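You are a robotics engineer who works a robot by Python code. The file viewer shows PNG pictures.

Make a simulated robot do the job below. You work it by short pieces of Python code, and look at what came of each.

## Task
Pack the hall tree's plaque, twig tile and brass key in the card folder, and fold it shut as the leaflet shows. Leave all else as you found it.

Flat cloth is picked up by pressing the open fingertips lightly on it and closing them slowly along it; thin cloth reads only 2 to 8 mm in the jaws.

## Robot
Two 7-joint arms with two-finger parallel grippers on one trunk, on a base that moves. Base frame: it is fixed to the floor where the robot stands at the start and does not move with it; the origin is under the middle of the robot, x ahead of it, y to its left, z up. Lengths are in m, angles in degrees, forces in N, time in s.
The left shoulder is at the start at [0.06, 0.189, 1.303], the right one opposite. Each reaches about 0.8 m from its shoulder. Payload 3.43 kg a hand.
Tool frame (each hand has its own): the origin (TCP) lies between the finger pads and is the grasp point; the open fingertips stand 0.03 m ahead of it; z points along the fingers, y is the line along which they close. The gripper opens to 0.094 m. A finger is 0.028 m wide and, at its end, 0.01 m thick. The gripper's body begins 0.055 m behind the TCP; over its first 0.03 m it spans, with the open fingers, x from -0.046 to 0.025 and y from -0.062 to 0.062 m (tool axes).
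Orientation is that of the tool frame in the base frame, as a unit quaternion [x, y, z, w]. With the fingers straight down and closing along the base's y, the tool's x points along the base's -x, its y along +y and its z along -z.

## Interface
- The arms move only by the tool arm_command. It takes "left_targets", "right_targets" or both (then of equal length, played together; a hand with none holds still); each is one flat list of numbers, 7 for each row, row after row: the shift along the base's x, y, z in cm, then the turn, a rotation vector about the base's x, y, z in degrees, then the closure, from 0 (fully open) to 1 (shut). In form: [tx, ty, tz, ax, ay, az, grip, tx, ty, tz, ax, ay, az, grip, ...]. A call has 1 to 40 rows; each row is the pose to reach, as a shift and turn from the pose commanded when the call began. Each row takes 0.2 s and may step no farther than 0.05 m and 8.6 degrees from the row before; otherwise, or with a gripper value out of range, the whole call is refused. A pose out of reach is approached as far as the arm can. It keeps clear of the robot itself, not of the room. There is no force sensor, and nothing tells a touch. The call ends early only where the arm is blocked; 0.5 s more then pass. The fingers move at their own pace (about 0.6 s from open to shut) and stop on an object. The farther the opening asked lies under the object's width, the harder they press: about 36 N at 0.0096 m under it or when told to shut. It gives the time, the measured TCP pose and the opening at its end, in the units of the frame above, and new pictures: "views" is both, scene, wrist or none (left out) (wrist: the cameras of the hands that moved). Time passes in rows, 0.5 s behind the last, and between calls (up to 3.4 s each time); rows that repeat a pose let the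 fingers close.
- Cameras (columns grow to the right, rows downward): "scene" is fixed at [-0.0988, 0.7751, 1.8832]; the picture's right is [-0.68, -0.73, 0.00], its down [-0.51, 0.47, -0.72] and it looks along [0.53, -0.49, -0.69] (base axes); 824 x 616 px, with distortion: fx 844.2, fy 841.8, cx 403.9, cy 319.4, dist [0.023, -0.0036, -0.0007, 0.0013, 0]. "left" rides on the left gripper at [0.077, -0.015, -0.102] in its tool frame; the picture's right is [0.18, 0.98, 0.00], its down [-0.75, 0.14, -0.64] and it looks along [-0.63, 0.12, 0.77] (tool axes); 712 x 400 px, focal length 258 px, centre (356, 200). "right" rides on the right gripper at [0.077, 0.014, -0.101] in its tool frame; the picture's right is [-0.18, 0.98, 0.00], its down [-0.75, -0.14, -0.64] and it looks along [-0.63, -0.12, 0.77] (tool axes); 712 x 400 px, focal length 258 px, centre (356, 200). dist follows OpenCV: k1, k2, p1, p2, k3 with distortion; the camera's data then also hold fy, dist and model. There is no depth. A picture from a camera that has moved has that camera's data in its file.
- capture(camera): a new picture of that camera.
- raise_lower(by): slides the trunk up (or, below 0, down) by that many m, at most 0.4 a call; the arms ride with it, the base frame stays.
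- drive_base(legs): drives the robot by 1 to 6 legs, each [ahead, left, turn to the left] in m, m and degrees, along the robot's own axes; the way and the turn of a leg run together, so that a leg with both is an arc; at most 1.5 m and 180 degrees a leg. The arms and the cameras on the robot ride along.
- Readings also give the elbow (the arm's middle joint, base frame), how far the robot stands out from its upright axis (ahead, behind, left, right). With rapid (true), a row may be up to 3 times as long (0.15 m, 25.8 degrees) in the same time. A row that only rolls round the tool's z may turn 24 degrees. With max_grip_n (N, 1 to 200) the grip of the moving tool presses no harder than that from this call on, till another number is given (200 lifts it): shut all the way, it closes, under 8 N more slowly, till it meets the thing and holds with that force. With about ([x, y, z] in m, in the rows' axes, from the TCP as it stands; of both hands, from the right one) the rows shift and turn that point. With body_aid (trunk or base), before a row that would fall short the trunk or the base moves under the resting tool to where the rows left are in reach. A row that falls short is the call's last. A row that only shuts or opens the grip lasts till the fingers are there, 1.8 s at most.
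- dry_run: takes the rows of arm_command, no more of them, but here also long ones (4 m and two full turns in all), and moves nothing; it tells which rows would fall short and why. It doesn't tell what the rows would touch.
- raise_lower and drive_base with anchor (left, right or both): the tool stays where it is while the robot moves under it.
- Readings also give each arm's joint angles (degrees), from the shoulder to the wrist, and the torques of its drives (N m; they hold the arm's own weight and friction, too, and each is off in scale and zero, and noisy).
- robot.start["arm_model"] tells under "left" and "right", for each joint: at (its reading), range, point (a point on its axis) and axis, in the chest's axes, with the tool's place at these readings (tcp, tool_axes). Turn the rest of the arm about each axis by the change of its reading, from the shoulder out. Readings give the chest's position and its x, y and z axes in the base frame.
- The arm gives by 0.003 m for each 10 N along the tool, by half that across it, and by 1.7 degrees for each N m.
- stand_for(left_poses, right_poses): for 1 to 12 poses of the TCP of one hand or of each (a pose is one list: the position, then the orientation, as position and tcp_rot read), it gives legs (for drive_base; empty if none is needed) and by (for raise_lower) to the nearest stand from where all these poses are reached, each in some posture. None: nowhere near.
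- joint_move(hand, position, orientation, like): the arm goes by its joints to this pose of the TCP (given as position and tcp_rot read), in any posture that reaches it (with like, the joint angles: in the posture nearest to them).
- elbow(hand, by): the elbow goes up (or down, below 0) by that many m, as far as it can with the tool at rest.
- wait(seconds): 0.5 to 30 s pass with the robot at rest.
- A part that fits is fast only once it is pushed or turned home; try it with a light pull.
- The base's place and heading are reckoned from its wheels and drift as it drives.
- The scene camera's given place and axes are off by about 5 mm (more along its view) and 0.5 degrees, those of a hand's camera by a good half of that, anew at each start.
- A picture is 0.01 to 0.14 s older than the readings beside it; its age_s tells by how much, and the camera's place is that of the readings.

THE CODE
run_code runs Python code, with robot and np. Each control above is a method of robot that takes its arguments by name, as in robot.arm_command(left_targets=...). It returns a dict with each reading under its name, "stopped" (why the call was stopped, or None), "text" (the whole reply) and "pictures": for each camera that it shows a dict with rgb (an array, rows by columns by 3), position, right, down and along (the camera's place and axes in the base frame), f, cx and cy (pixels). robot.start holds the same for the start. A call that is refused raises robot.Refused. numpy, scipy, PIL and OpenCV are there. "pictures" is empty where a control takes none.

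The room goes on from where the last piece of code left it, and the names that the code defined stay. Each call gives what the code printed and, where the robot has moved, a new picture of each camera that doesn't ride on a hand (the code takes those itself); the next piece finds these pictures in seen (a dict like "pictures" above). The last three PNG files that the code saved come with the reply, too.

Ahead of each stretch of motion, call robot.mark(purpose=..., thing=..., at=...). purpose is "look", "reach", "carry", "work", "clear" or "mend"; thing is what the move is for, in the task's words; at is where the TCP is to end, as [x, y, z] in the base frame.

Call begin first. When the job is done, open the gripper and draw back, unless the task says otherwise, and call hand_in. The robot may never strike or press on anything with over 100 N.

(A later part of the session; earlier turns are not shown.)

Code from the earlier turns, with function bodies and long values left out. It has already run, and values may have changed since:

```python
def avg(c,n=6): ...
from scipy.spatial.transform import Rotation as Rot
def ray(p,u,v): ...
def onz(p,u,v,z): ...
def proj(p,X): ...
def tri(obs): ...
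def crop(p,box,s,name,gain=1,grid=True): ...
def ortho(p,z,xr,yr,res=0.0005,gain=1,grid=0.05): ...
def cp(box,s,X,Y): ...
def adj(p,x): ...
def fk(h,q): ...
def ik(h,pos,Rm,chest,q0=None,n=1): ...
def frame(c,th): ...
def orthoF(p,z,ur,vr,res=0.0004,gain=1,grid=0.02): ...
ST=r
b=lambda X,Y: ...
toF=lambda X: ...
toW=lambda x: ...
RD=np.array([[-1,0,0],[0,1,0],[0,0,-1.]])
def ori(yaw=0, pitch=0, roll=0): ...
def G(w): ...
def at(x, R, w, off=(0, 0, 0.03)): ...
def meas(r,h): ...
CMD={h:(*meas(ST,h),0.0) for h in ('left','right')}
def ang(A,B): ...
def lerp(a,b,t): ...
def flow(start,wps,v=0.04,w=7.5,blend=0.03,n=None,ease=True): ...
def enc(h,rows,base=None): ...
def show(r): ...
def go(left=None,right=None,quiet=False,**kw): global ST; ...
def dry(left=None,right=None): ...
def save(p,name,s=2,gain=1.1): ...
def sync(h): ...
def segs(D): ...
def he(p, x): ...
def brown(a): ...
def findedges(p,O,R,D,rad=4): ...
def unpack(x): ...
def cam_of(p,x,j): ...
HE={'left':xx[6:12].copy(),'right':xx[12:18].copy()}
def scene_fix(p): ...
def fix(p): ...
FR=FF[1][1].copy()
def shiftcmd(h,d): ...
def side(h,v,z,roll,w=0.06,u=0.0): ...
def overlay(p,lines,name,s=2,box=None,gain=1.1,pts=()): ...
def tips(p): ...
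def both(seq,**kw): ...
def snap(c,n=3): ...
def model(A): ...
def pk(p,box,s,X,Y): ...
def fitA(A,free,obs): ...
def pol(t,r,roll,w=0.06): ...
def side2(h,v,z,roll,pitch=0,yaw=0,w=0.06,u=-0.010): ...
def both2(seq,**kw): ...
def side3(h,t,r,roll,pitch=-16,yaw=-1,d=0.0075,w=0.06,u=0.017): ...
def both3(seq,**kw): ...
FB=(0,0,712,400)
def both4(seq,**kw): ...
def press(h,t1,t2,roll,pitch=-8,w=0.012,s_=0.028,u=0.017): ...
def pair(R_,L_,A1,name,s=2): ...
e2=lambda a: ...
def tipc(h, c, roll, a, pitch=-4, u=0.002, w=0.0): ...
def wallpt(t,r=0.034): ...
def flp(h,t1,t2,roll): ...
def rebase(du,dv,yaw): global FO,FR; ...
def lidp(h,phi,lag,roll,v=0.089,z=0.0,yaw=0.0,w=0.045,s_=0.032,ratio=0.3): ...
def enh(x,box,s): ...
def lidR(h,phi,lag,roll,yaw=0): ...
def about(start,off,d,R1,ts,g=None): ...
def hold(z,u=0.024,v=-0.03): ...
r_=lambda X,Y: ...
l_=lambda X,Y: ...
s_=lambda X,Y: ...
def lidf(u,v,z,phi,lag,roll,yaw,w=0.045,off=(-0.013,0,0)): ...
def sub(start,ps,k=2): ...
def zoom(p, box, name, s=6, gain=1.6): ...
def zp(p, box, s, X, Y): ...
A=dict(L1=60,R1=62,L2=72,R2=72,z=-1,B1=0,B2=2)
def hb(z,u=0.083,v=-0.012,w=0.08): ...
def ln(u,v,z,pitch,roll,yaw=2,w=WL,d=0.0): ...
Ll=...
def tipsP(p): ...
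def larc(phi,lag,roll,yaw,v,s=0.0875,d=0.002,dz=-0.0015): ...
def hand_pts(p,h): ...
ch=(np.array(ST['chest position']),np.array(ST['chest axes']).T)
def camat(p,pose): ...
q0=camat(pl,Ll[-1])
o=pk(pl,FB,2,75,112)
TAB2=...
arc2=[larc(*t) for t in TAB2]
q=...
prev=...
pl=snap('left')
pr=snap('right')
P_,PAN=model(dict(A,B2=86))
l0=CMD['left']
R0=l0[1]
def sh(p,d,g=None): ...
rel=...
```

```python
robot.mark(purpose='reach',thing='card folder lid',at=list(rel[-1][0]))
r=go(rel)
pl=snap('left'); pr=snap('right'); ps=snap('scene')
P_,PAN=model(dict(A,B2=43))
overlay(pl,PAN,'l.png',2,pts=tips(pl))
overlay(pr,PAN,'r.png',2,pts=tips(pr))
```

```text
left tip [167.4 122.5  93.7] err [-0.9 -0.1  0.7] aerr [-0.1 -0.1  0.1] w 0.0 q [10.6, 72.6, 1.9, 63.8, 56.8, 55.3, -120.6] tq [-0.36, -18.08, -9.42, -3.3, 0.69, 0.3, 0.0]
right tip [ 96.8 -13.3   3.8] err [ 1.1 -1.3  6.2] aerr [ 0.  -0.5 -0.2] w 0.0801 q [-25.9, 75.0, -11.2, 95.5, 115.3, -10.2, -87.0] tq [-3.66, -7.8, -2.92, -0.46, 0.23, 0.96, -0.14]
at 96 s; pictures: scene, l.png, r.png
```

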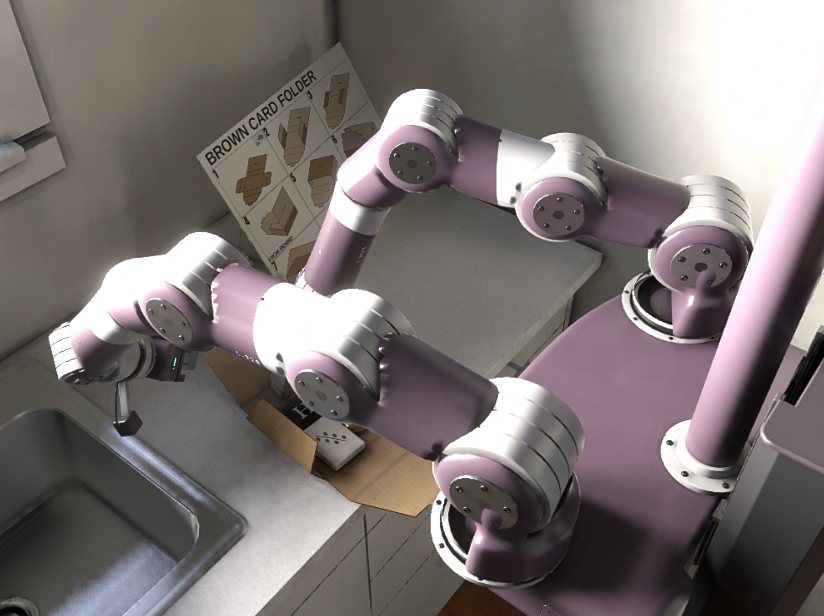

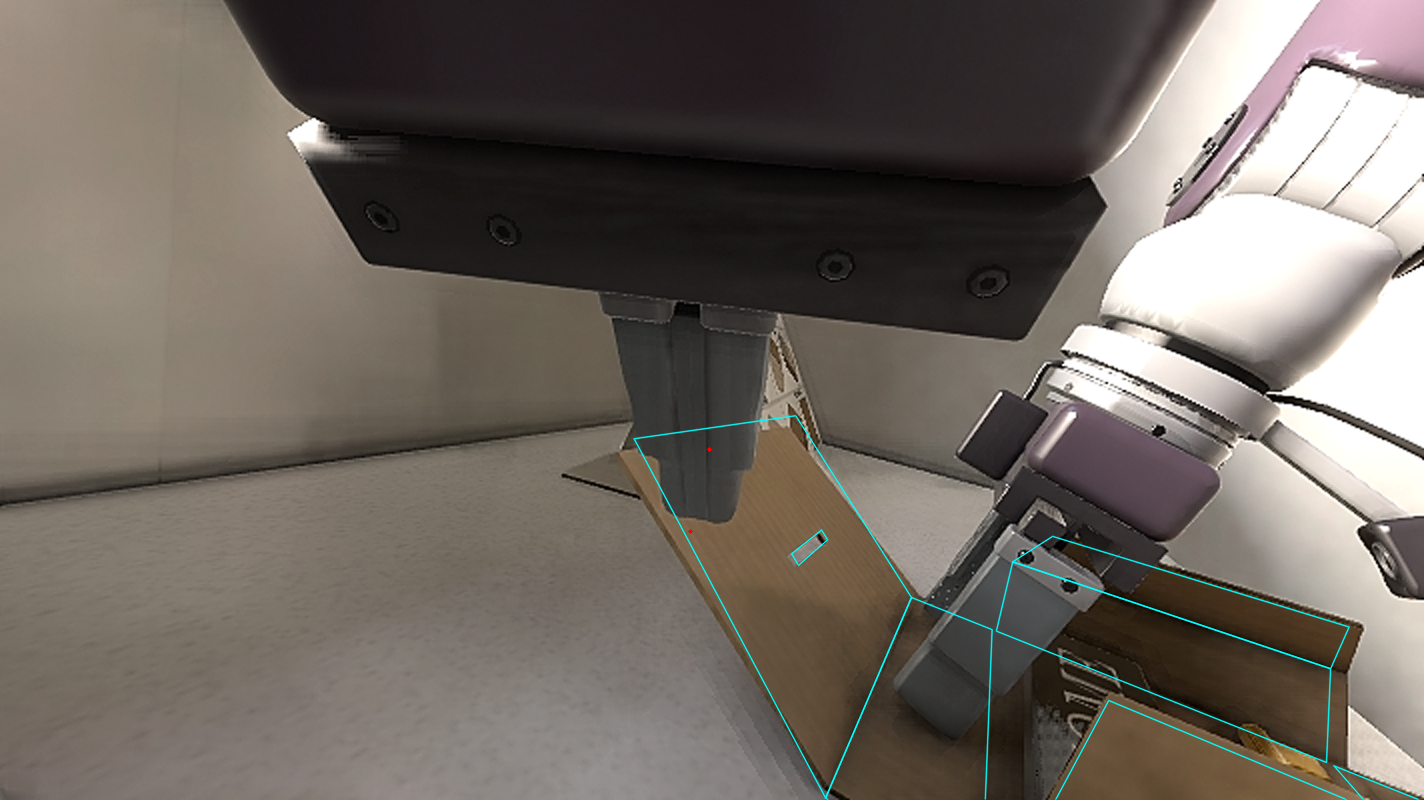

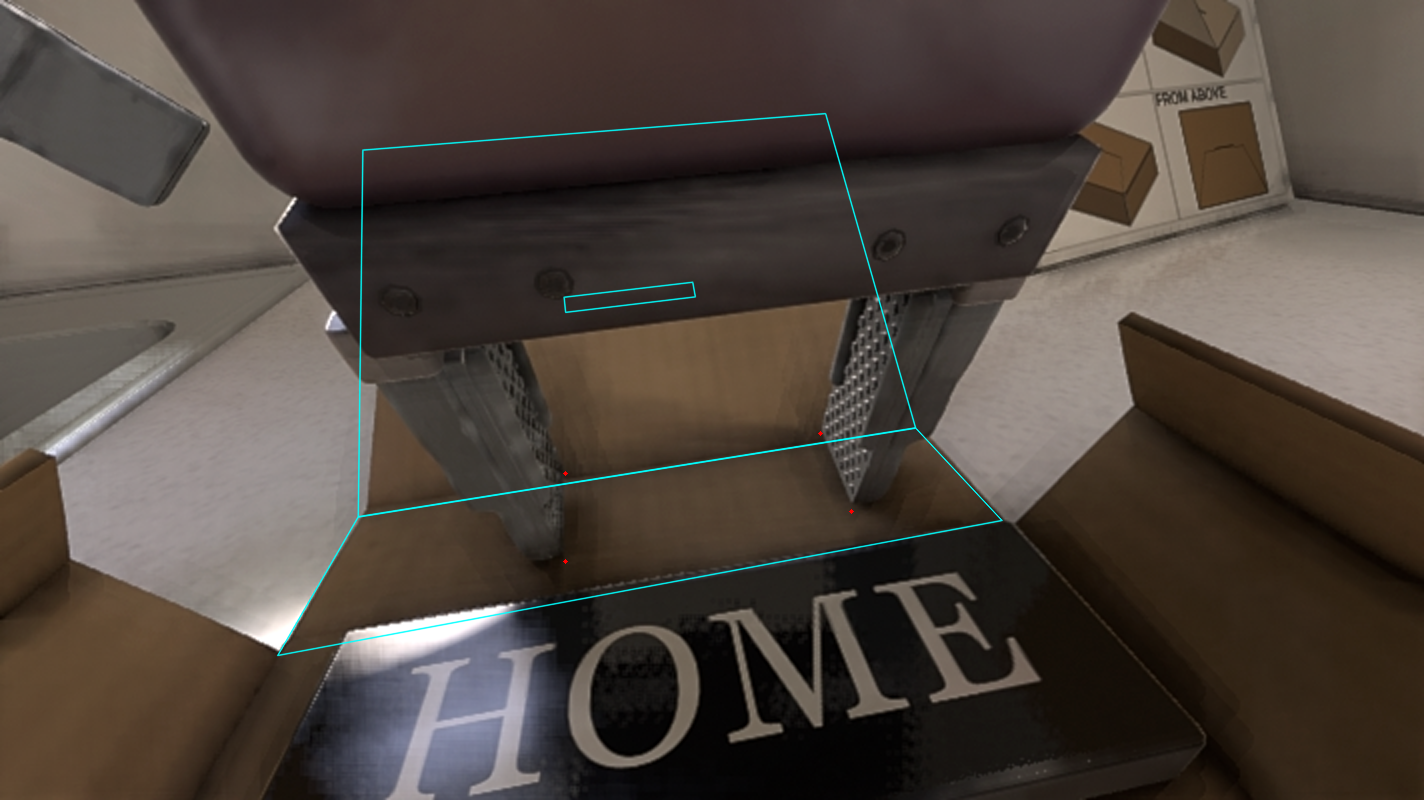

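```python
def finger_cloud(w=0.0):
    L=[]
    prof=[(0.03,0.0075),(0.029,0.009),(0.027,0.010)]+[(z,0.0105) for z in np.arange(0.025,0.0099,-0.0025)]+[(z,0.0145) for z in np.arange(0.01,-0.04,-0.002)]+[(z,0.017) for z in np.arange(-0.04,-0.056,-0.003)]
    for z,t in prof:
        for x in np.linspace(-0.014,0.014,9):
            for s in(-1,1): L+=[(x,s*(w/2+t),z),(x,s*w/2,z)]
    for x in np.linspace(-0.046,0.025,8):
        for y in np.linspace(-0.062,0.062,13): L.append((x,y,-0.055))
    return np.array(L)
FC=finger_cloud()
def lidpose(B1,B2,s,v,R,gap=0.0):
    # closed fingertip centre at s along the lid and v, just touching its outer face
    phi=B1+B2; c=np.array([0.0709,-0.001])+0.046*e2(B1); es,en=e2(phi),e2(phi+90)
    Q=(FC-[0,0,0.03])@(FR.T@R).T
    S=s+Q[:,[0,2]]@es; N=Q[:,[0,2]]@en; V=v+Q[:,1]
    m=(S<0.1368)&(S>0)&(V<0.0912)
    i=np.where(m)[0][N[m].argmax()]; n0=-0.001-N[i]-gap
    t=c+s*es+n0*en
    return at((t[0],v,t[1]),R,0),(S[i],V[i],FC[i])
def edgepose(B1,B2,dep,v,R,gap=0.0):
    # lid's top edge on the near finger's outer face, dep from its tip
    phi=B1+B2; c=np.array([0.0709,-0.001])+0.046*e2(B1)+0.1368*e2(phi)-0.001*e2(phi+90)
    return at((c[0],v,c[1]),R,0,off=(0,-(0.0145+gap),0.03-dep))
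print((FR.T@ori(-90,20,-20)).round(2))
q=ST['left_joint angles']; ch=(np.array(ST['chest position']),np.array(ST['chest axes']).T)
PL=[]
for B1,B2,dep,v,pitch,roll,gap in [(0,40,0.047,0.112,20,-22,0.006),(0,40,0.047,0.072,20,-18,0.005),(0,42,0.046,0.070,20,-18,0),(2,52,0.043,0.070,18,-19,0),(6,62,0.042,0.071,15,-20,0),(12,70,0.046,0.073,13,-22,0),(19,77,0.054,0.078,12,-25,0)]:
    p=edgepose(B1,B2,dep,v,ori(-90,pitch,roll),gap); PL.append(p)
    e,q=ik('left',p[0],p[1],ch,q)[0]; print(B1,B2,round(e,2),q.round(0),(toF(p[0]+p[1]@[0,0,0.03])*1000).round(0))
for B1,B2,s,v,pitch,roll in [(19,77,0.087,0.055,12,-25),(26,84,0.075,0.058,10,-29),(33,89,0.066,0.062,8,-33),(44,90,0.060,0.065,6,-36),(55,90,0.058,0.067,5,-38),(70,92,0.058,0.068,5,-38),(90,90,0.058,0.068,5,-38)]:
    p,c=lidpose(B1,B2,s,v,ori(-90,pitch,roll))
    e,q=ik('left',p[0],p[1],ch,q)[0]; print(B1,B2,round(e,2),q.round(0),(toF(p[0]+p[1]@[0,0,0.03])*1000).round(0),np.round(c[:2],3),c[2])
```

```text
[[-0.    0.94  0.34]
 [ 0.94  0.12 -0.32]
 [-0.34  0.32 -0.88]]
0 40 0.0 [  -0.   89.   -6.   40.   34.   42. -113.] [258.  98.  52.]
0 40 0.0 [  -6.   88.   -6.   43.   28.   38. -105.] [257.  60.  51.]
0 42 0.0 [  -6.   84.   -4.   48.   30.   35. -107.] [249.  58.  53.]
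2 52 0.0 [  -5.   75.   -1.   58.   33.   33. -111.] [225.  58.  76.]
6 62 0.0 [  -5.   67.    2.   67.   36.   34. -115.] [194.  58.  96.]
12 70 0.0 [  -4.   60.    5.   76.   42.   33. -122.] [160.  57. 105.]
19 77 0.0 [  -3.   54.   10.   82.   52.   32. -133.] [126.  57. 105.]
19 77 0.0 [  -3.   55.   10.   82.   52.   32. -133.] [128.  55. 103.] [0.136 0.088] [ 0.0105 -0.0145 -0.03  ]
26 84 0.0 [  -1.   53.   14.   84.   59.   35. -142.] [101.  58.  95.] [0.089 0.079] [ 0.014  -0.0145  0.01  ]
33 89 0.0 [   2.   54.   15.   84.   61.   39. -147.] [86. 62. 87.] [0.066 0.075] [ 0.014 -0.01   0.027]
44 90 0.0 [   4.   55.   16.   84.   61.   43. -149.] [72. 65. 83.] [0.06  0.076] [ 0.014 -0.009  0.029]
55 90 0.0 [   5.   54.   17.   85.   63.   44. -152.] [57. 67. 81.] [0.061 0.078] [ 0.014 -0.009  0.029]
70 92 0.0 [   6.   52.   20.   89.   66.   43. -158.] [35. 68. 72.] [0.062 0.079] [ 0.014  -0.0075  0.03  ]
90 90 0.0 [   6.   51.   24.   91.   71.   41. -165.] [13. 68. 55.] [0.065 0.079] [ 0.014  -0.0075  0.03  ]
at 96 s; pictures: none, as the robot has not moved
```

```python
r0=CMD['right']
hf=lambda z,u=-0.108,v=0.0: hb(z,u,v)
s0=sh(r0,(0,0,0.010))
Rr=[s0]+flow(s0,[hb(0.034,0.078),hf(0.038,-0.095),hf(0.012),hf(0.001)],0.036,6,0.02)+[hf(-0.003),hf(-0.006)]
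wp=[at((0.245,0.120,0.060),ori(-87,19,-26),0),at((0.258,0.100,0.052),ori(-90,20,-21),0),PL[1]]
Ll=flow(CMD['left'],wp,0.03,6,0.02,n=len(Rr))
K=[lidpose(26,84,0.075,0.058,ori(-86,10,-29))[0],lidpose(31,88,0.068,0.061,ori(-84,8,-32))[0]]
Lp=flow(PL[1],PL[2:]+K,0.019,6,0.01)
print(len(Rr),len(Lp))
for p in Rr:
    t=tipsP(p); i=t[:,2].argmin(); print(t[i].round(0),end=' ')
r=dry(Ll+Lp,Rr)
q=ST['right_joint angles']
for p in Rr[::2]:
    e,q=ik('right',p[0],p[1],ch,q)[0]; print(round(e,2),q.round(0))
```

```text
12 12
[ 82. -52.   3.] [ 79. -52.  19.] [ 56. -51.  34.] [ 24. -48.  35.] [ -7. -46.  36.] [-38. -44.  36.] [-70. -42.  37.] [-99. -40.  30.] [-108.  -40.   10.] [-109.  -40.    1.] [-109.  -40.   -3.] [-109.  -40.   -6.] every row is in reach
0.0 [-26.  75. -12.  95. 123. -11. -95.]
0.0 [-28.  67. -10. 103. 112. -10. -82.]
0.0 [-34.  44.  28.  94.  88. -11. -52.]
0.0 [-41.  31.  47.  91.  80. -13. -37.]
0.0 [-46.  27.  61.  84.  75. -14. -26.]
0.0 [-46.  28.  64.  81.  74. -14. -24.]
at 96 s; pictures: scene
```

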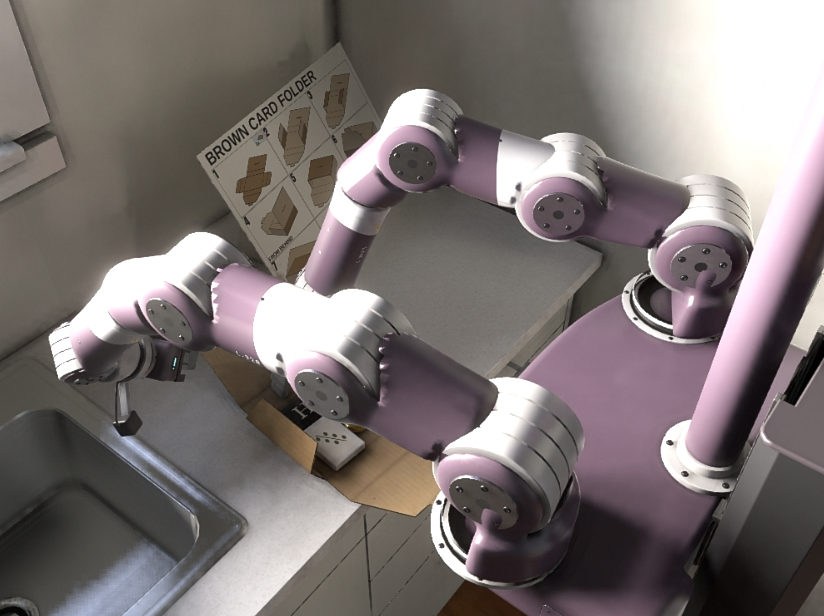

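```python
robot.mark(purpose='reach',thing='card folder lid',at=list(Ll[-1][0]))
r=go(Ll,Rr)
pl=snap('left'); pr=snap('right')
P_,PAN=model(dict(A,B2=40))
overlay(pl,PAN,'l.png',2,pts=tips(pl))
overlay(pr,PAN,'r.png',2,pts=tips(pr))
```

```text
left tip [256.2  58.4  52.7] err [-0.5 -1.8  2.1] aerr [-0.4 -0.  -0.1] w 0.0 q [-5.7, 90.1, -12.0, 47.3, 28.7, 36.7, -105.6] tq [0.02, -18.85, -9.73, -4.15, 0.41, -0.09, 0.03]
right tip [-96.7   0.    4.1] err [-1.2  0.   6.1] aerr [ 0.  -0.4 -0. ] w 0.0802 q [-46.9, 50.5, 25.0, 108.9, 42.0, -21.5, 9.4] tq [-1.63, -6.72, -2.71, 0.08, 0.05, 0.92, -0.1]
at 99 s; pictures: scene, l.png, r.png
```

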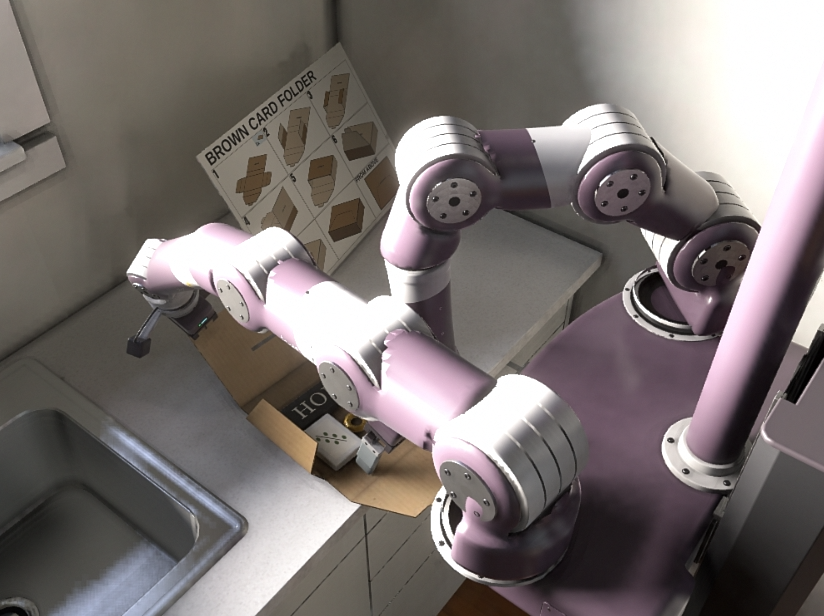

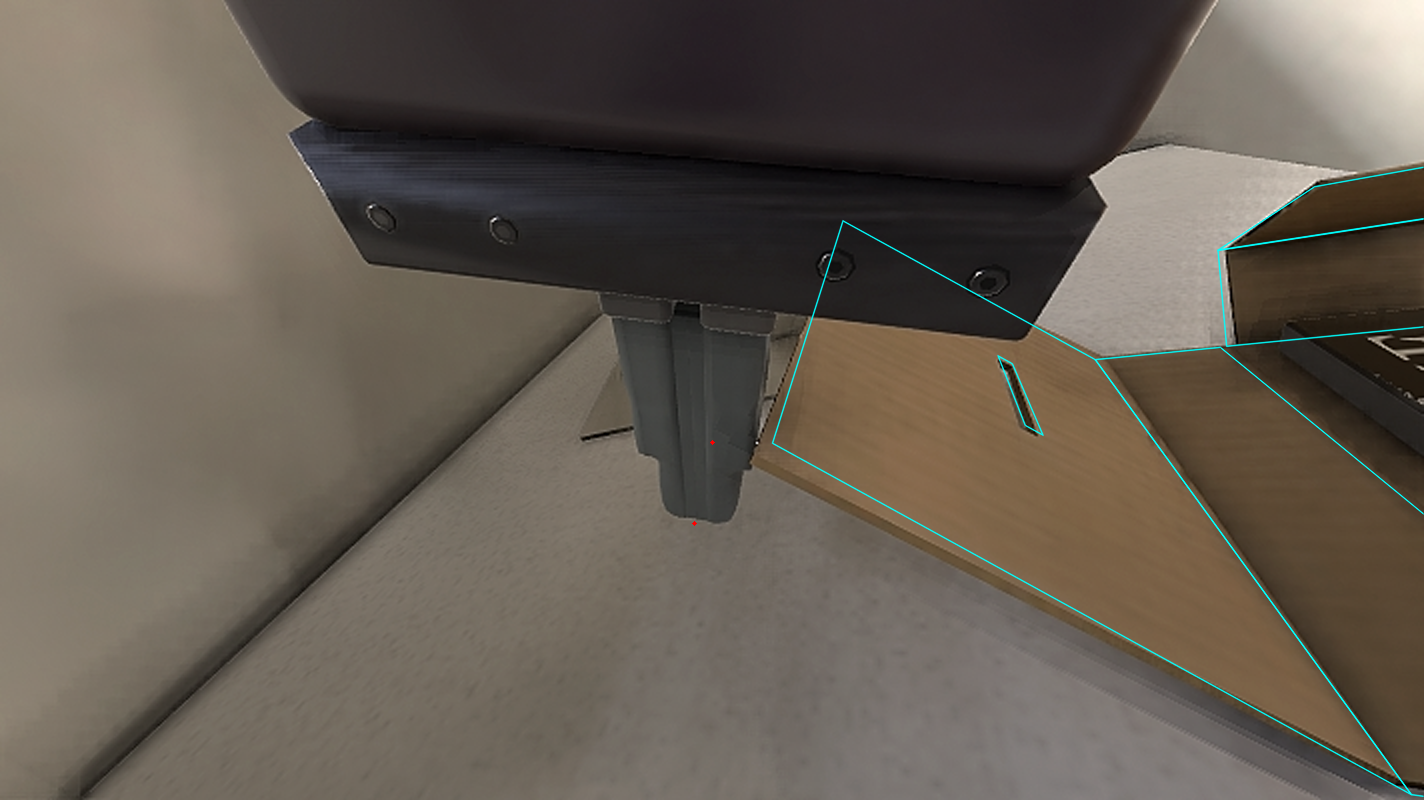

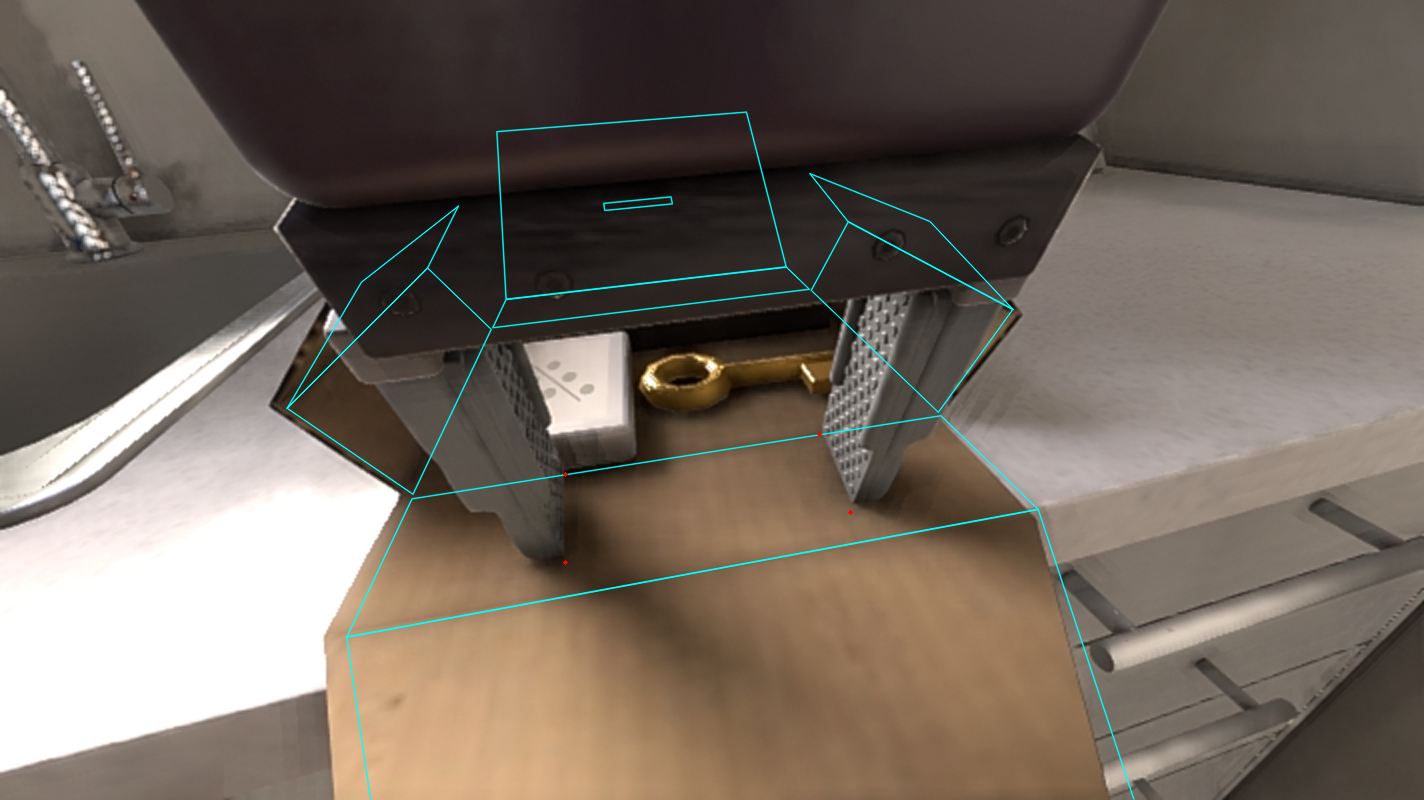

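```python
obs=[('F1l',pk(pr,FB,2,326,635)),('L0f',pk(pr,FB,2,400,490)),('L1f',pk(pr,FB,2,274,403)),('R1f',pk(pr,FB,2,1019,311)),('F1r',pk(pr,FB,2,1035,512)),
('B2l',pk(pl,FB,2,757,456)),('B1r',pk(pl,FB,2,1106,359)),('R1b',pk(pl,FB,2,1225,250)),('R2b',pk(pl,FB,2,1318,186)),('S0l',pk(pl,FB,2,1041,434)),('S1r',pk(pl,FB,2,1000,358))]
A1=fitA(dict(A,B2=40),['B2','B1','u','v','yaw','L1','R1','R2'],obs)
P_,PAN=model(A1)
overlay(pl,PAN,'l.png',2,pts=tips(pl))
overlay(pr,PAN,'r.png',2,pts=tips(pr))
```

```text
{'B2': 36.8, 'B1': 0.8, 'u': -1.1, 'v': 2.1, 'yaw': -1.0, 'L1': 60.8, 'R1': 57.8, 'R2': 74.5} res [-1.1 -1.7 -1.1 -2.3 -1.5 -1.9  1.6 -3.   2.1 -3.1 -0.6  0.9  2.1  0.9
  0.5 -0.4 -0.6  0.2  1.1 -1.5  1.6  0. ]
at 99 s; pictures: l.png, r.png
```

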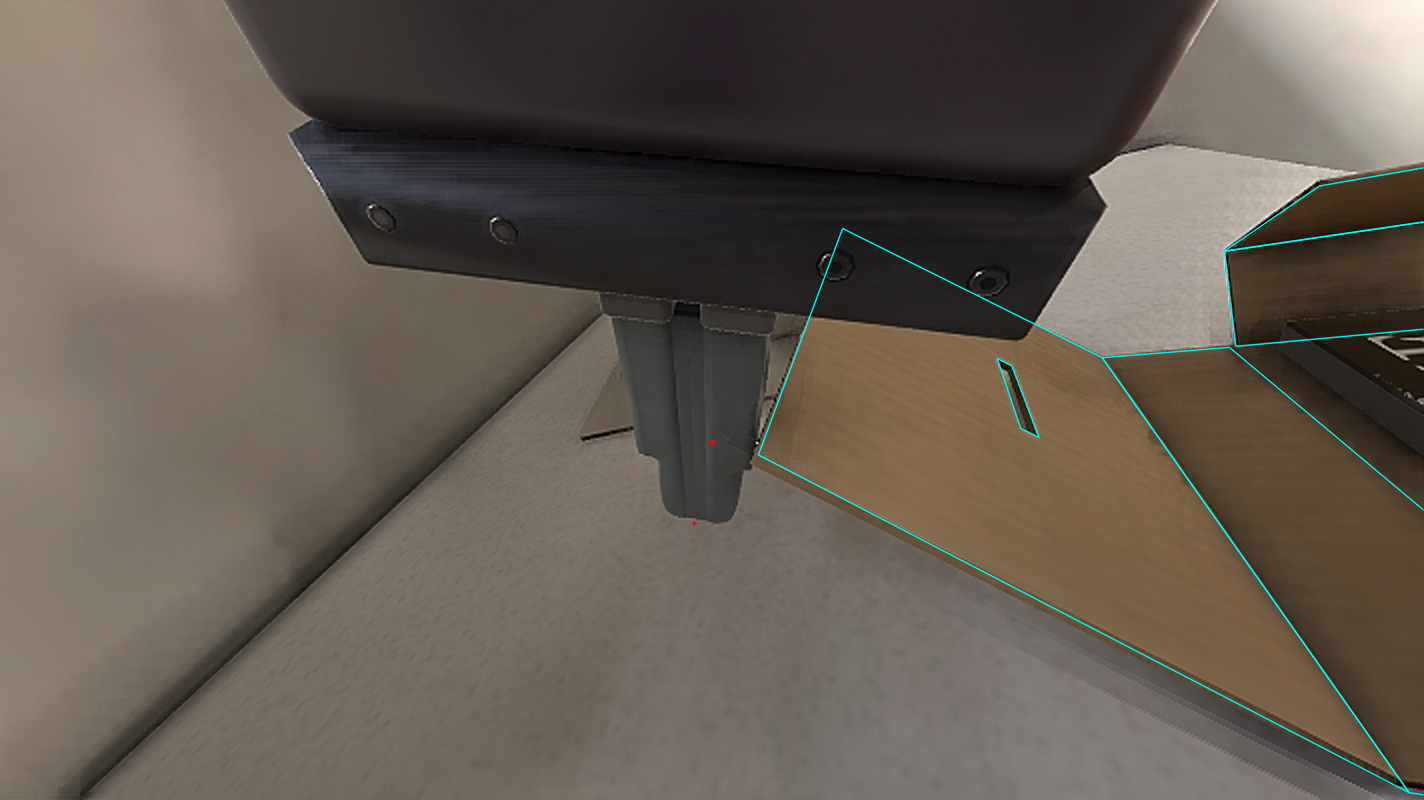

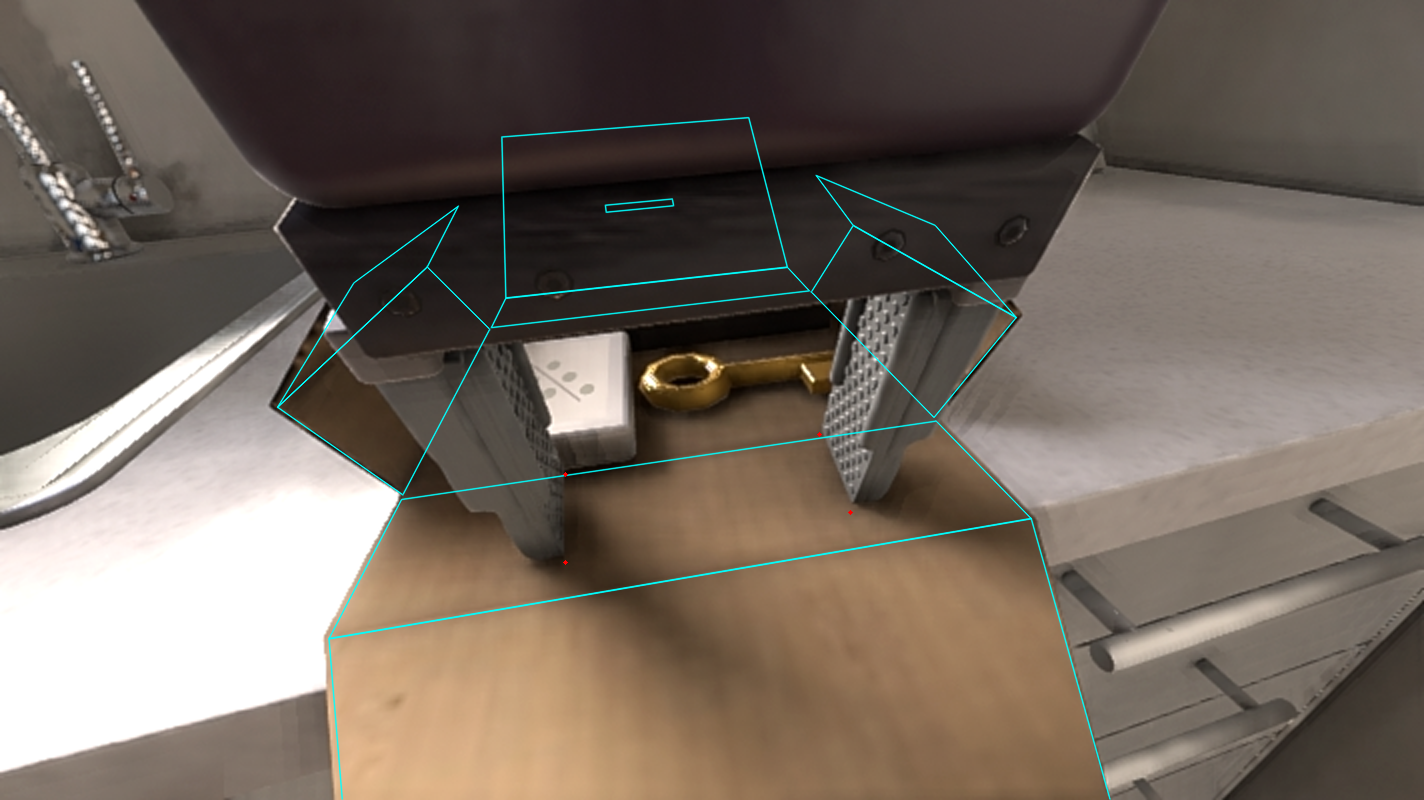

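```python
rebase(-0.5,2.1,-1.0)
A=dict(L1=61,R1=58,L2=72,R2=74,z=-1,B1=1,B2=37)
PL=[edgepose(B1,B2,dep,v,ori(-90,pitch,roll)) for B1,B2,dep,v,pitch,roll in [(1,41,0.043,0.072,19.5,-18),(3,50,0.040,0.072,18,-19),(7,61,0.040,0.072,15,-20),(13,69,0.045,0.074,13,-22),(19,77,0.054,0.078,12,-25)]]
K=[lidpose(26,84,0.075,0.058,ori(-86,10,-29))[0],lidpose(31,88,0.068,0.061,ori(-84,8,-32))[0]]
Lp=flow(CMD['left'],PL+K,0.018,6,0.01)
print([(toF(p[0]+p[1]@[0,0,0.03])*1000).round(0).tolist() for p in [CMD['left']]+Lp])
robot.mark(purpose='work',thing='card folder lid',at=list(Lp[-1][0]))
r=go(Lp)
pl=snap('left'); pr=snap('right')
P_,PAN=model(dict(A,B1=31,B2=88))
overlay(pl,PAN,'l.png',2,pts=tips(pl))
overlay(pr,PAN,'r.png',2,pts=tips(pr))
```

```text
[[256.0, 63.0, 51.0], [250.0, 62.0, 55.0], [238.0, 61.0, 66.0], [226.0, 61.0, 78.0], [212.0, 61.0, 87.0], [198.0, 60.0, 95.0], [183.0, 60.0, 101.0], [167.0, 59.0, 105.0], [151.0, 58.0, 106.0], [135.0, 57.0, 105.0], [119.0, 57.0, 102.0], [104.0, 58.0, 96.0], [94.0, 60.0, 91.0], [90.0, 61.0, 89.0]]
left tip [88.8 61.7 89.2] err [-0.8  0.8  0.2] aerr [-0.2 -0.1  0. ] w 0.0 q [1.3, 59.8, 3.0, 90.7, 60.9, 38.2, -141.0] tq [0.4, -15.04, -8.4, -2.47, 0.15, 0.34, 0.08]
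right tip [-96.1  -3.6   4.1] err [-1.2  0.1  6.1] aerr [-0.  -0.4  0.1] w 0.0802 q [-46.8, 50.5, 25.0, 108.9, 42.0, -21.4, 9.3] tq [-1.98, -6.07, -2.57, -0.08, 0.06, 0.86, -0.06]
at 102 s; pictures: scene, l.png, r.png
```

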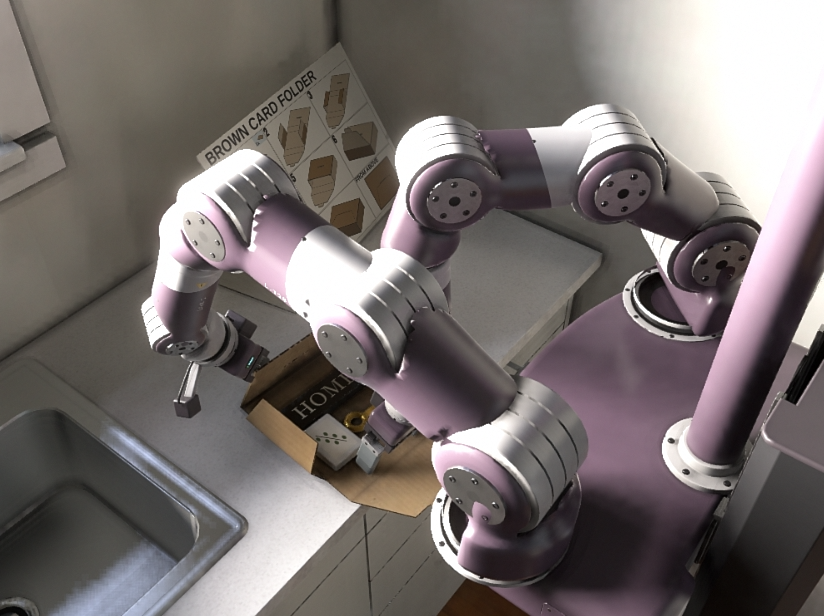

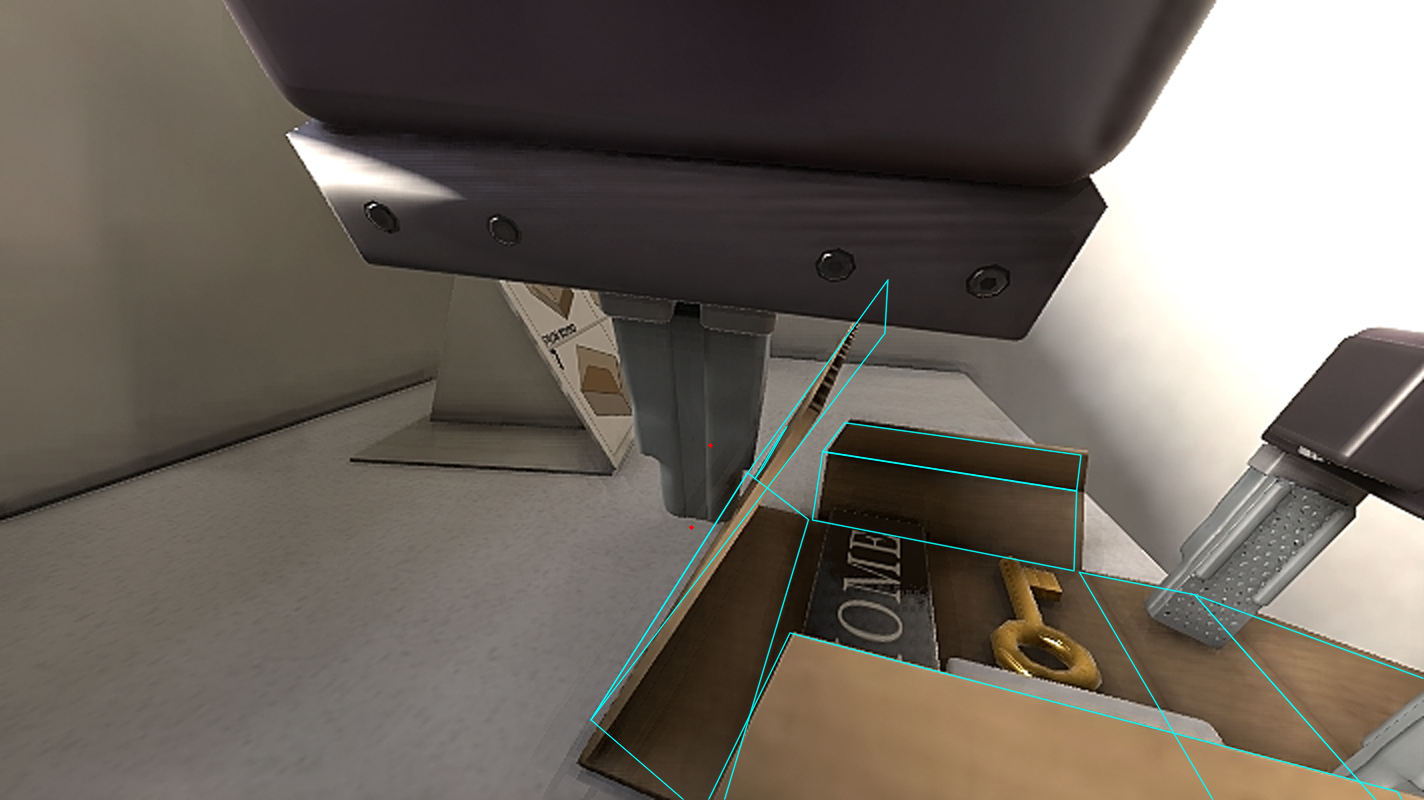

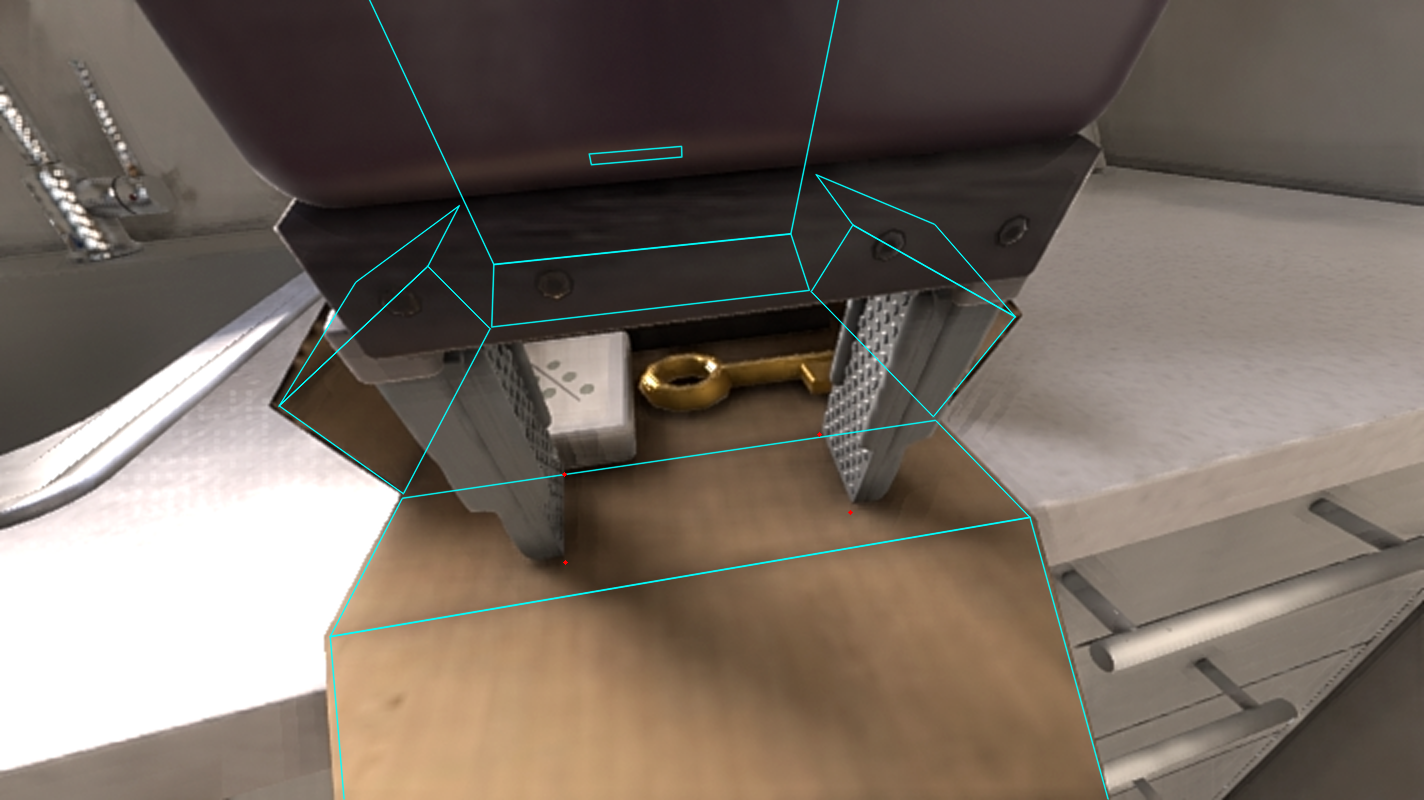

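```python
obs=[('B1l',pk(pl,FB,2,588,761)),('B1r',pk(pl,FB,2,760,507)),('B2r',pk(pl,FB,2,856,326)),('B0r',pk(pl,FB,2,812,519))]
A1=fitA(dict(A,B1=10,B2=105),['B2','B1'],obs[:2]+obs[3:])
P,R=pl['tcp']
Q=np.array([toF(P+R@x) for x in FC]); c=np.array([0.0709,-0.001])+0.046*e2(A1['B1'])
m=(Q[:,1]<0.0912); d=Q[m][:,[0,2]]-c; a=np.degrees(np.arctan2(d[:,1],d[:,0])); a[np.linalg.norm(d,axis=1)>0.137]=0; i=a.argmax(); print('phi',a[i],'s',np.linalg.norm(d[i]),FC[m][i],Q[m][i])
A1['B2']=a[i]+0.7-A1['B1']; print(A1)
P_,PAN=model(A1)
overlay(pl,PAN,'l.png',3,box=(100,0,460,290),gain=1.4,pts=tips(pl))
```

```text
{'B2': 105.0, 'B1': 5.0} res [ 7.  -0.8 12.3  3.9  2.  -0.1]
phi 116.20472074927308 s 0.08966765323487774 [ 0.014 -0.01   0.027] [0.07712953 0.07336509 0.08346095]
{'L1': 61, 'R1': 58, 'L2': 72, 'R2': 74, 'z': -1, 'B1': 5.0, 'B2': np.float64(111.90472074927308)}
at 102 s; pictures: l.png
```

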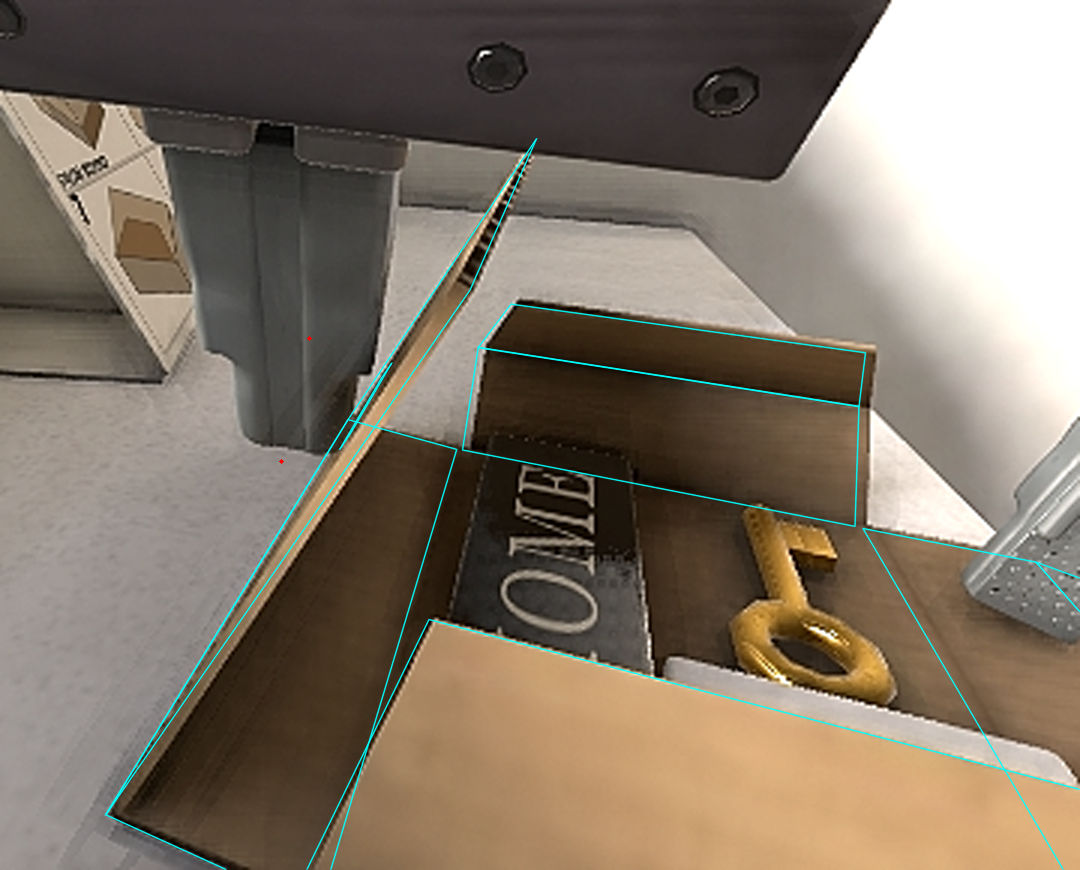

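```python
def lidc(B1,B2,s,vc,R):
    # contact (lower near corner of the fingertip) at s along the lid, v=vc
    p,c=lidpose(B1,B2,s,vc-0.012,R)
    for _ in range(2):
        t=toF(p[0]+p[1]@[0,0,0.03]); cc=np.array([0.0709,-0.001])+0.046*e2(B1); st=(t[[0,2]]-cc)@e2(B1+B2)
        p,c=lidpose(B1,B2,st+s-c[0],t[1]+vc-c[1],R)
    return p
K=[lidc(5,116,0.072,0.076,ori(-82,7,-34)),lidc(5,120,0.058,0.078,ori(-80,6,-36)),lidc(6,121,0.054,0.078,ori(-80,6,-36)),lidc(14,113,0.054,0.078,ori(-80,6,-36)),lidc(24,104,0.054,0.078,ori(-79,5,-37)),lidc(36,96,0.054,0.078,ori(-78,5,-38))]
Lp=flow(CMD['left'],K[:3],0.012,6,0.004,ease=False)+flow(K[2],K[3:],0.008,6,0.004,ease=False)
print([(toF(p[0]+p[1]@[0,0,0.03])*1000).round(0).tolist() for p in [CMD['left']]+Lp])
robot.mark(purpose='work',thing='card folder back wall',at=list(Lp[-1][0]))
r=go(Lp)
pl=snap('left')
P_,PAN=model(dict(A,B1=36,B2=96))
overlay(pl,PAN,'l.png',3,box=(100,0,460,290),gain=1.4,pts=tips(pl))
```

```text
[[90.0, 61.0, 89.0], [91.0, 63.0, 80.0], [93.0, 65.0, 72.0], [95.0, 66.0, 63.0], [96.0, 68.0, 55.0], [95.0, 68.0, 62.0], [90.0, 68.0, 69.0], [84.0, 69.0, 74.0]]
left tip [84.3 69.7 75.5] err [-0.2  1.1  1.3] aerr [-0.2 -0.1  0.1] w 0.0 q [4.7, 65.4, 2.5, 85.1, 59.2, 46.2, -135.5] tq [0.17, -15.53, -8.39, -2.35, 0.19, 0.5, 0.04]
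right tip [-96.1  -3.6   4.1] err [-1.2  0.1  6.1] aerr [-0.  -0.4  0.1] w 0.0802 q [-46.8, 50.4, 25.0, 108.9, 42.0, -21.5, 9.3] tq [-2.12, -6.23, -2.73, -0.28, 0.1, 0.92, -0.09]
at 104 s; pictures: scene, l.png
```

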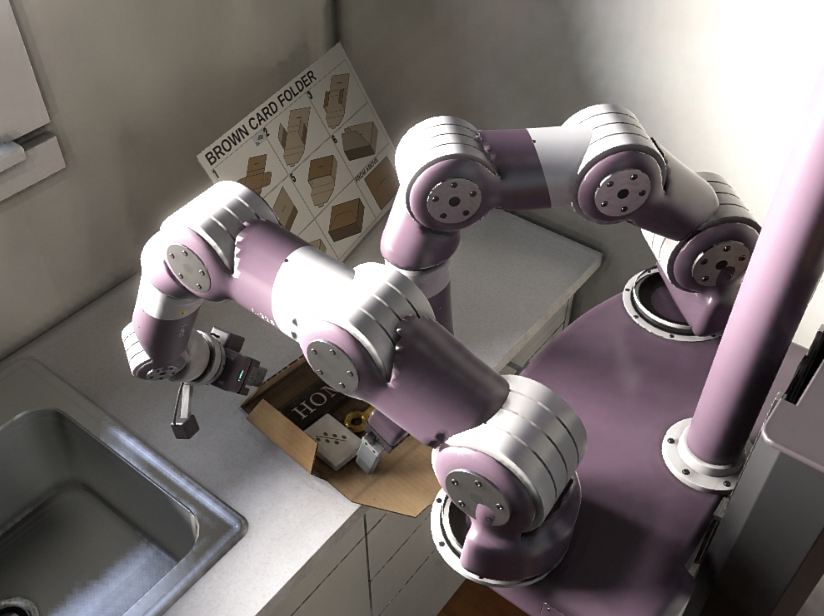

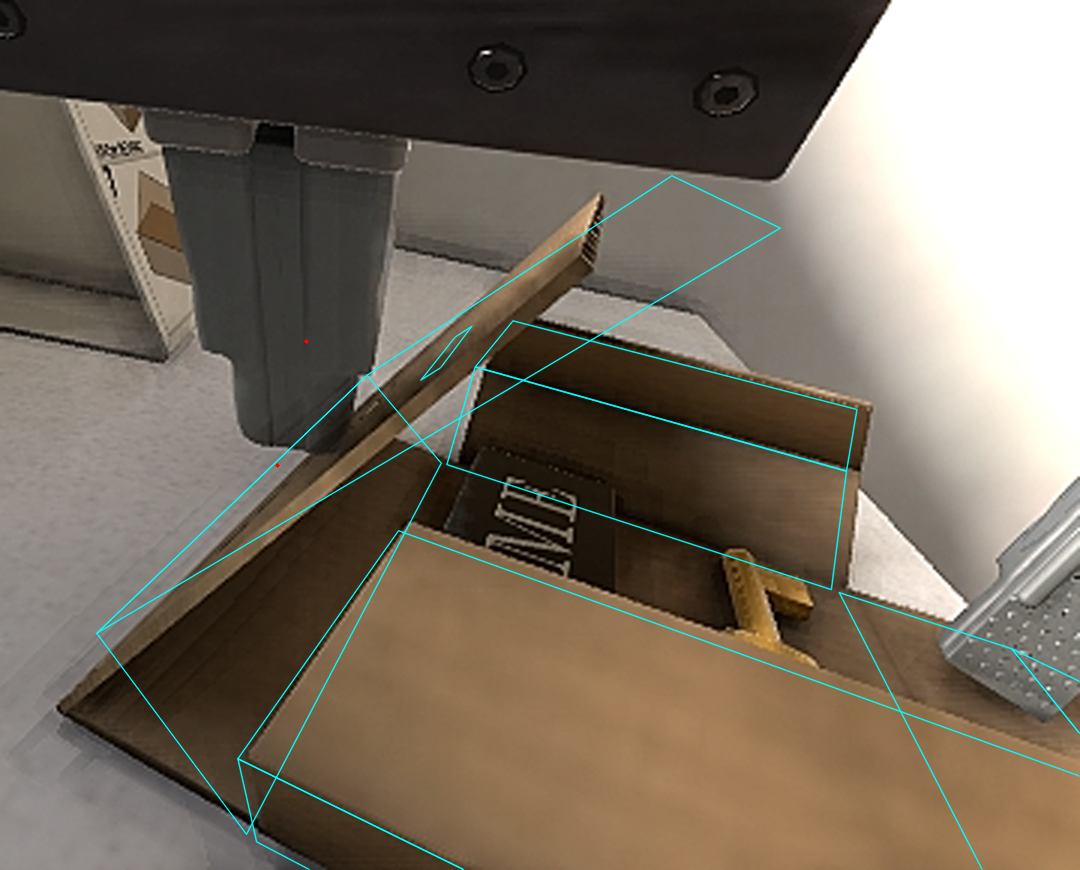

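```python
bx=(100,0,460,290)
obs=[('B1l',pk(pl,bx,3,66,709)),('B2l',pk(pl,bx,3,592,266)),('B2r',pk(pl,bx,3,602,197)),('L2b',pk(pl,bx,3,410,524)),('L1b',pk(pl,bx,3,245,762)),('R1b',pk(pl,bx,3,484,368)),('R2f',pk(pl,bx,3,870,408)),('R0f',pk(pl,bx,3,848,590))]
A1=fitA(dict(A,B1=8,B2=115),['B2','B1','u','v','yaw','ry'],obs)
q=ST['left_joint angles']
for pitch,roll in((0,-15),(3,-20),(3,-25),(5,-25),(6,-30)):
    p=lidc(3,106,0.012,0.074,ori(-85,pitch,roll))
    e,q1=ik('left',p[0],p[1],ch,q)[0]; print(pitch,roll,round(e,2),q1.round(0),(toF(p[0]+p[1]@[0,0,0.03])*1000).round(0))
```

```text
{'B2': 117.1, 'B1': 7.7, 'u': -3.1, 'v': -0.8, 'yaw': -0.6, 'ry': 0.7} res [ 0.4  0.5  0.8 -0.6 -1.4  1.   0.9 -2.9 -1.6  1.  -0.  -0.6  0.6 -0.7
  1.  -0.4]
0 -15 1.42 [ -8. 109. -12.  27.  18.  54. -92.] [179.  43. -66.]
3 -20 0.84 [ -7. 110. -12.  26.  24.  54. -96.] [183.  37. -60.]
3 -25 1.06 [  -5.  110.  -12.   27.   31.   54. -102.] [183.  40. -60.]
5 -25 0.62 [  -5.  110.  -12.   25.   31.   54. -102.] [185.  41. -58.]
6 -30 0.77 [  -2.  111.  -12.   27.   38.   54. -108.] [186.  44. -59.]
at 104 s; pictures: none, as the robot has not moved
```

```python
print(HE)
pics={'left':[],'right':[]}
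for k,x in list(globals().items()):
    if isinstance(x,dict) and 'hand' in x and 'tcp' in x and 'rgb' in x: pics[x['hand']].append((k,x))
    elif isinstance(x,(list,tuple)):
        for y in x:
            if isinstance(y,dict) and 'hand' in y and 'tcp' in y: pics[y['hand']].append((k,y))
MOUNT={}
for h in pics:
    T=[];seen_=set()
    for k,p in pics[h]:
        key=tuple(p['tcp'][0])
        if key in seen_: continue
        seen_.add(key); P,R=p['tcp']
        T.append((R.T@(np.array(p['position'])-P),Rot.from_matrix(R.T@np.array([p['right'],p['down'],p['along']]).T)))
    t=np.array([a for a,b in T]); Rm=Rot.from_quat([b.as_quat() for a,b in T]); m=Rm.mean()
    print(h,len(T),(t.mean(0)*1000).round(2),(t.std(0)*1000).round(2),np.degrees((Rm*m.inv()).as_rotvec().std(0)).round(2))
    MOUNT[h]=(t.mean(0),m.as_matrix())
```

```text
{'left': array([-1.20591410e-05, -2.96113074e-03,  5.83538787e-04, -2.82142074e-03,
        7.63277167e-04, -6.76148073e-04]), 'right': array([-8.98797562e-05, -2.79564703e-03, -1.00497786e-03, -7.87535197e-04,
       -9.11836881e-03, -7.63803770e-04])}
left 31 [  77.71  -14.73 -102.83] [1.07 0.7  1.08] [0.07 0.08 0.08]
right 30 [  76.91   14.74 -101.13] [0.93 0.67 0.78] [0.08 0.09 0.09]
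at 104 s; pictures: none, as the robot has not moved
```

```python
_snap0=snap if '_snap0' not in globals() else _snap0
def rigid(p):
    h=p['hand']; P,R=p['tcp']; t,M=MOUNT[h]
    Rc=np.array([p['right'],p['down'],p['along']]).T@M.T
    R2=Rot.from_matrix([R,Rc]).mean().as_matrix(); P2=0.5*(P+np.array(p['position'])-R2@t)
    q=dict(p); q['tcp']=(P2,R2); q['position']=P2+R2@t; C=R2@M
    q['right'],q['down'],q['along']=C[:,0],C[:,1],C[:,2]
    return q
def snap(c,n=3):
    p=_snap0(c,n); return rigid(p) if 'hand' in p else p
def fing(p):
    P,R=p['tcp']; w=max(p['w'],0); L=[]
    for s in(-1,1):
        prof=[(0,-0.04),(0,0.03),(0.0075,0.03),(0.0105,0.026),(0.0105,0.01),(0.0145,0.01),(0.0145,-0.04)]
        L.append([toF(P+R@[0.014,s*(w/2+t),z]) for t,z in prof])
        L.append([toF(P+R@[x,s*w/2,0.03]) for x in(-0.014,0.014)])
    return L
pl=snap('left'); pr=snap('right')
overlay(pl,fing(pl),'l.png',6,box=(280,110,440,270),gain=1.6)
overlay(pr,fing(pr),'r.png',4,box=(200,100,550,270),gain=1.3)
print((toF(pl['tcp'][0])-toF(CMD['left'][0]))*1000,(toF(pr['tcp'][0])-toF(CMD['right'][0]))*1000)
```

```text
[-0.16701727  0.37073414  2.31723117] [-1.30536665  0.10156399  6.74898976]
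at 104 s; pictures: l.png, r.png
```

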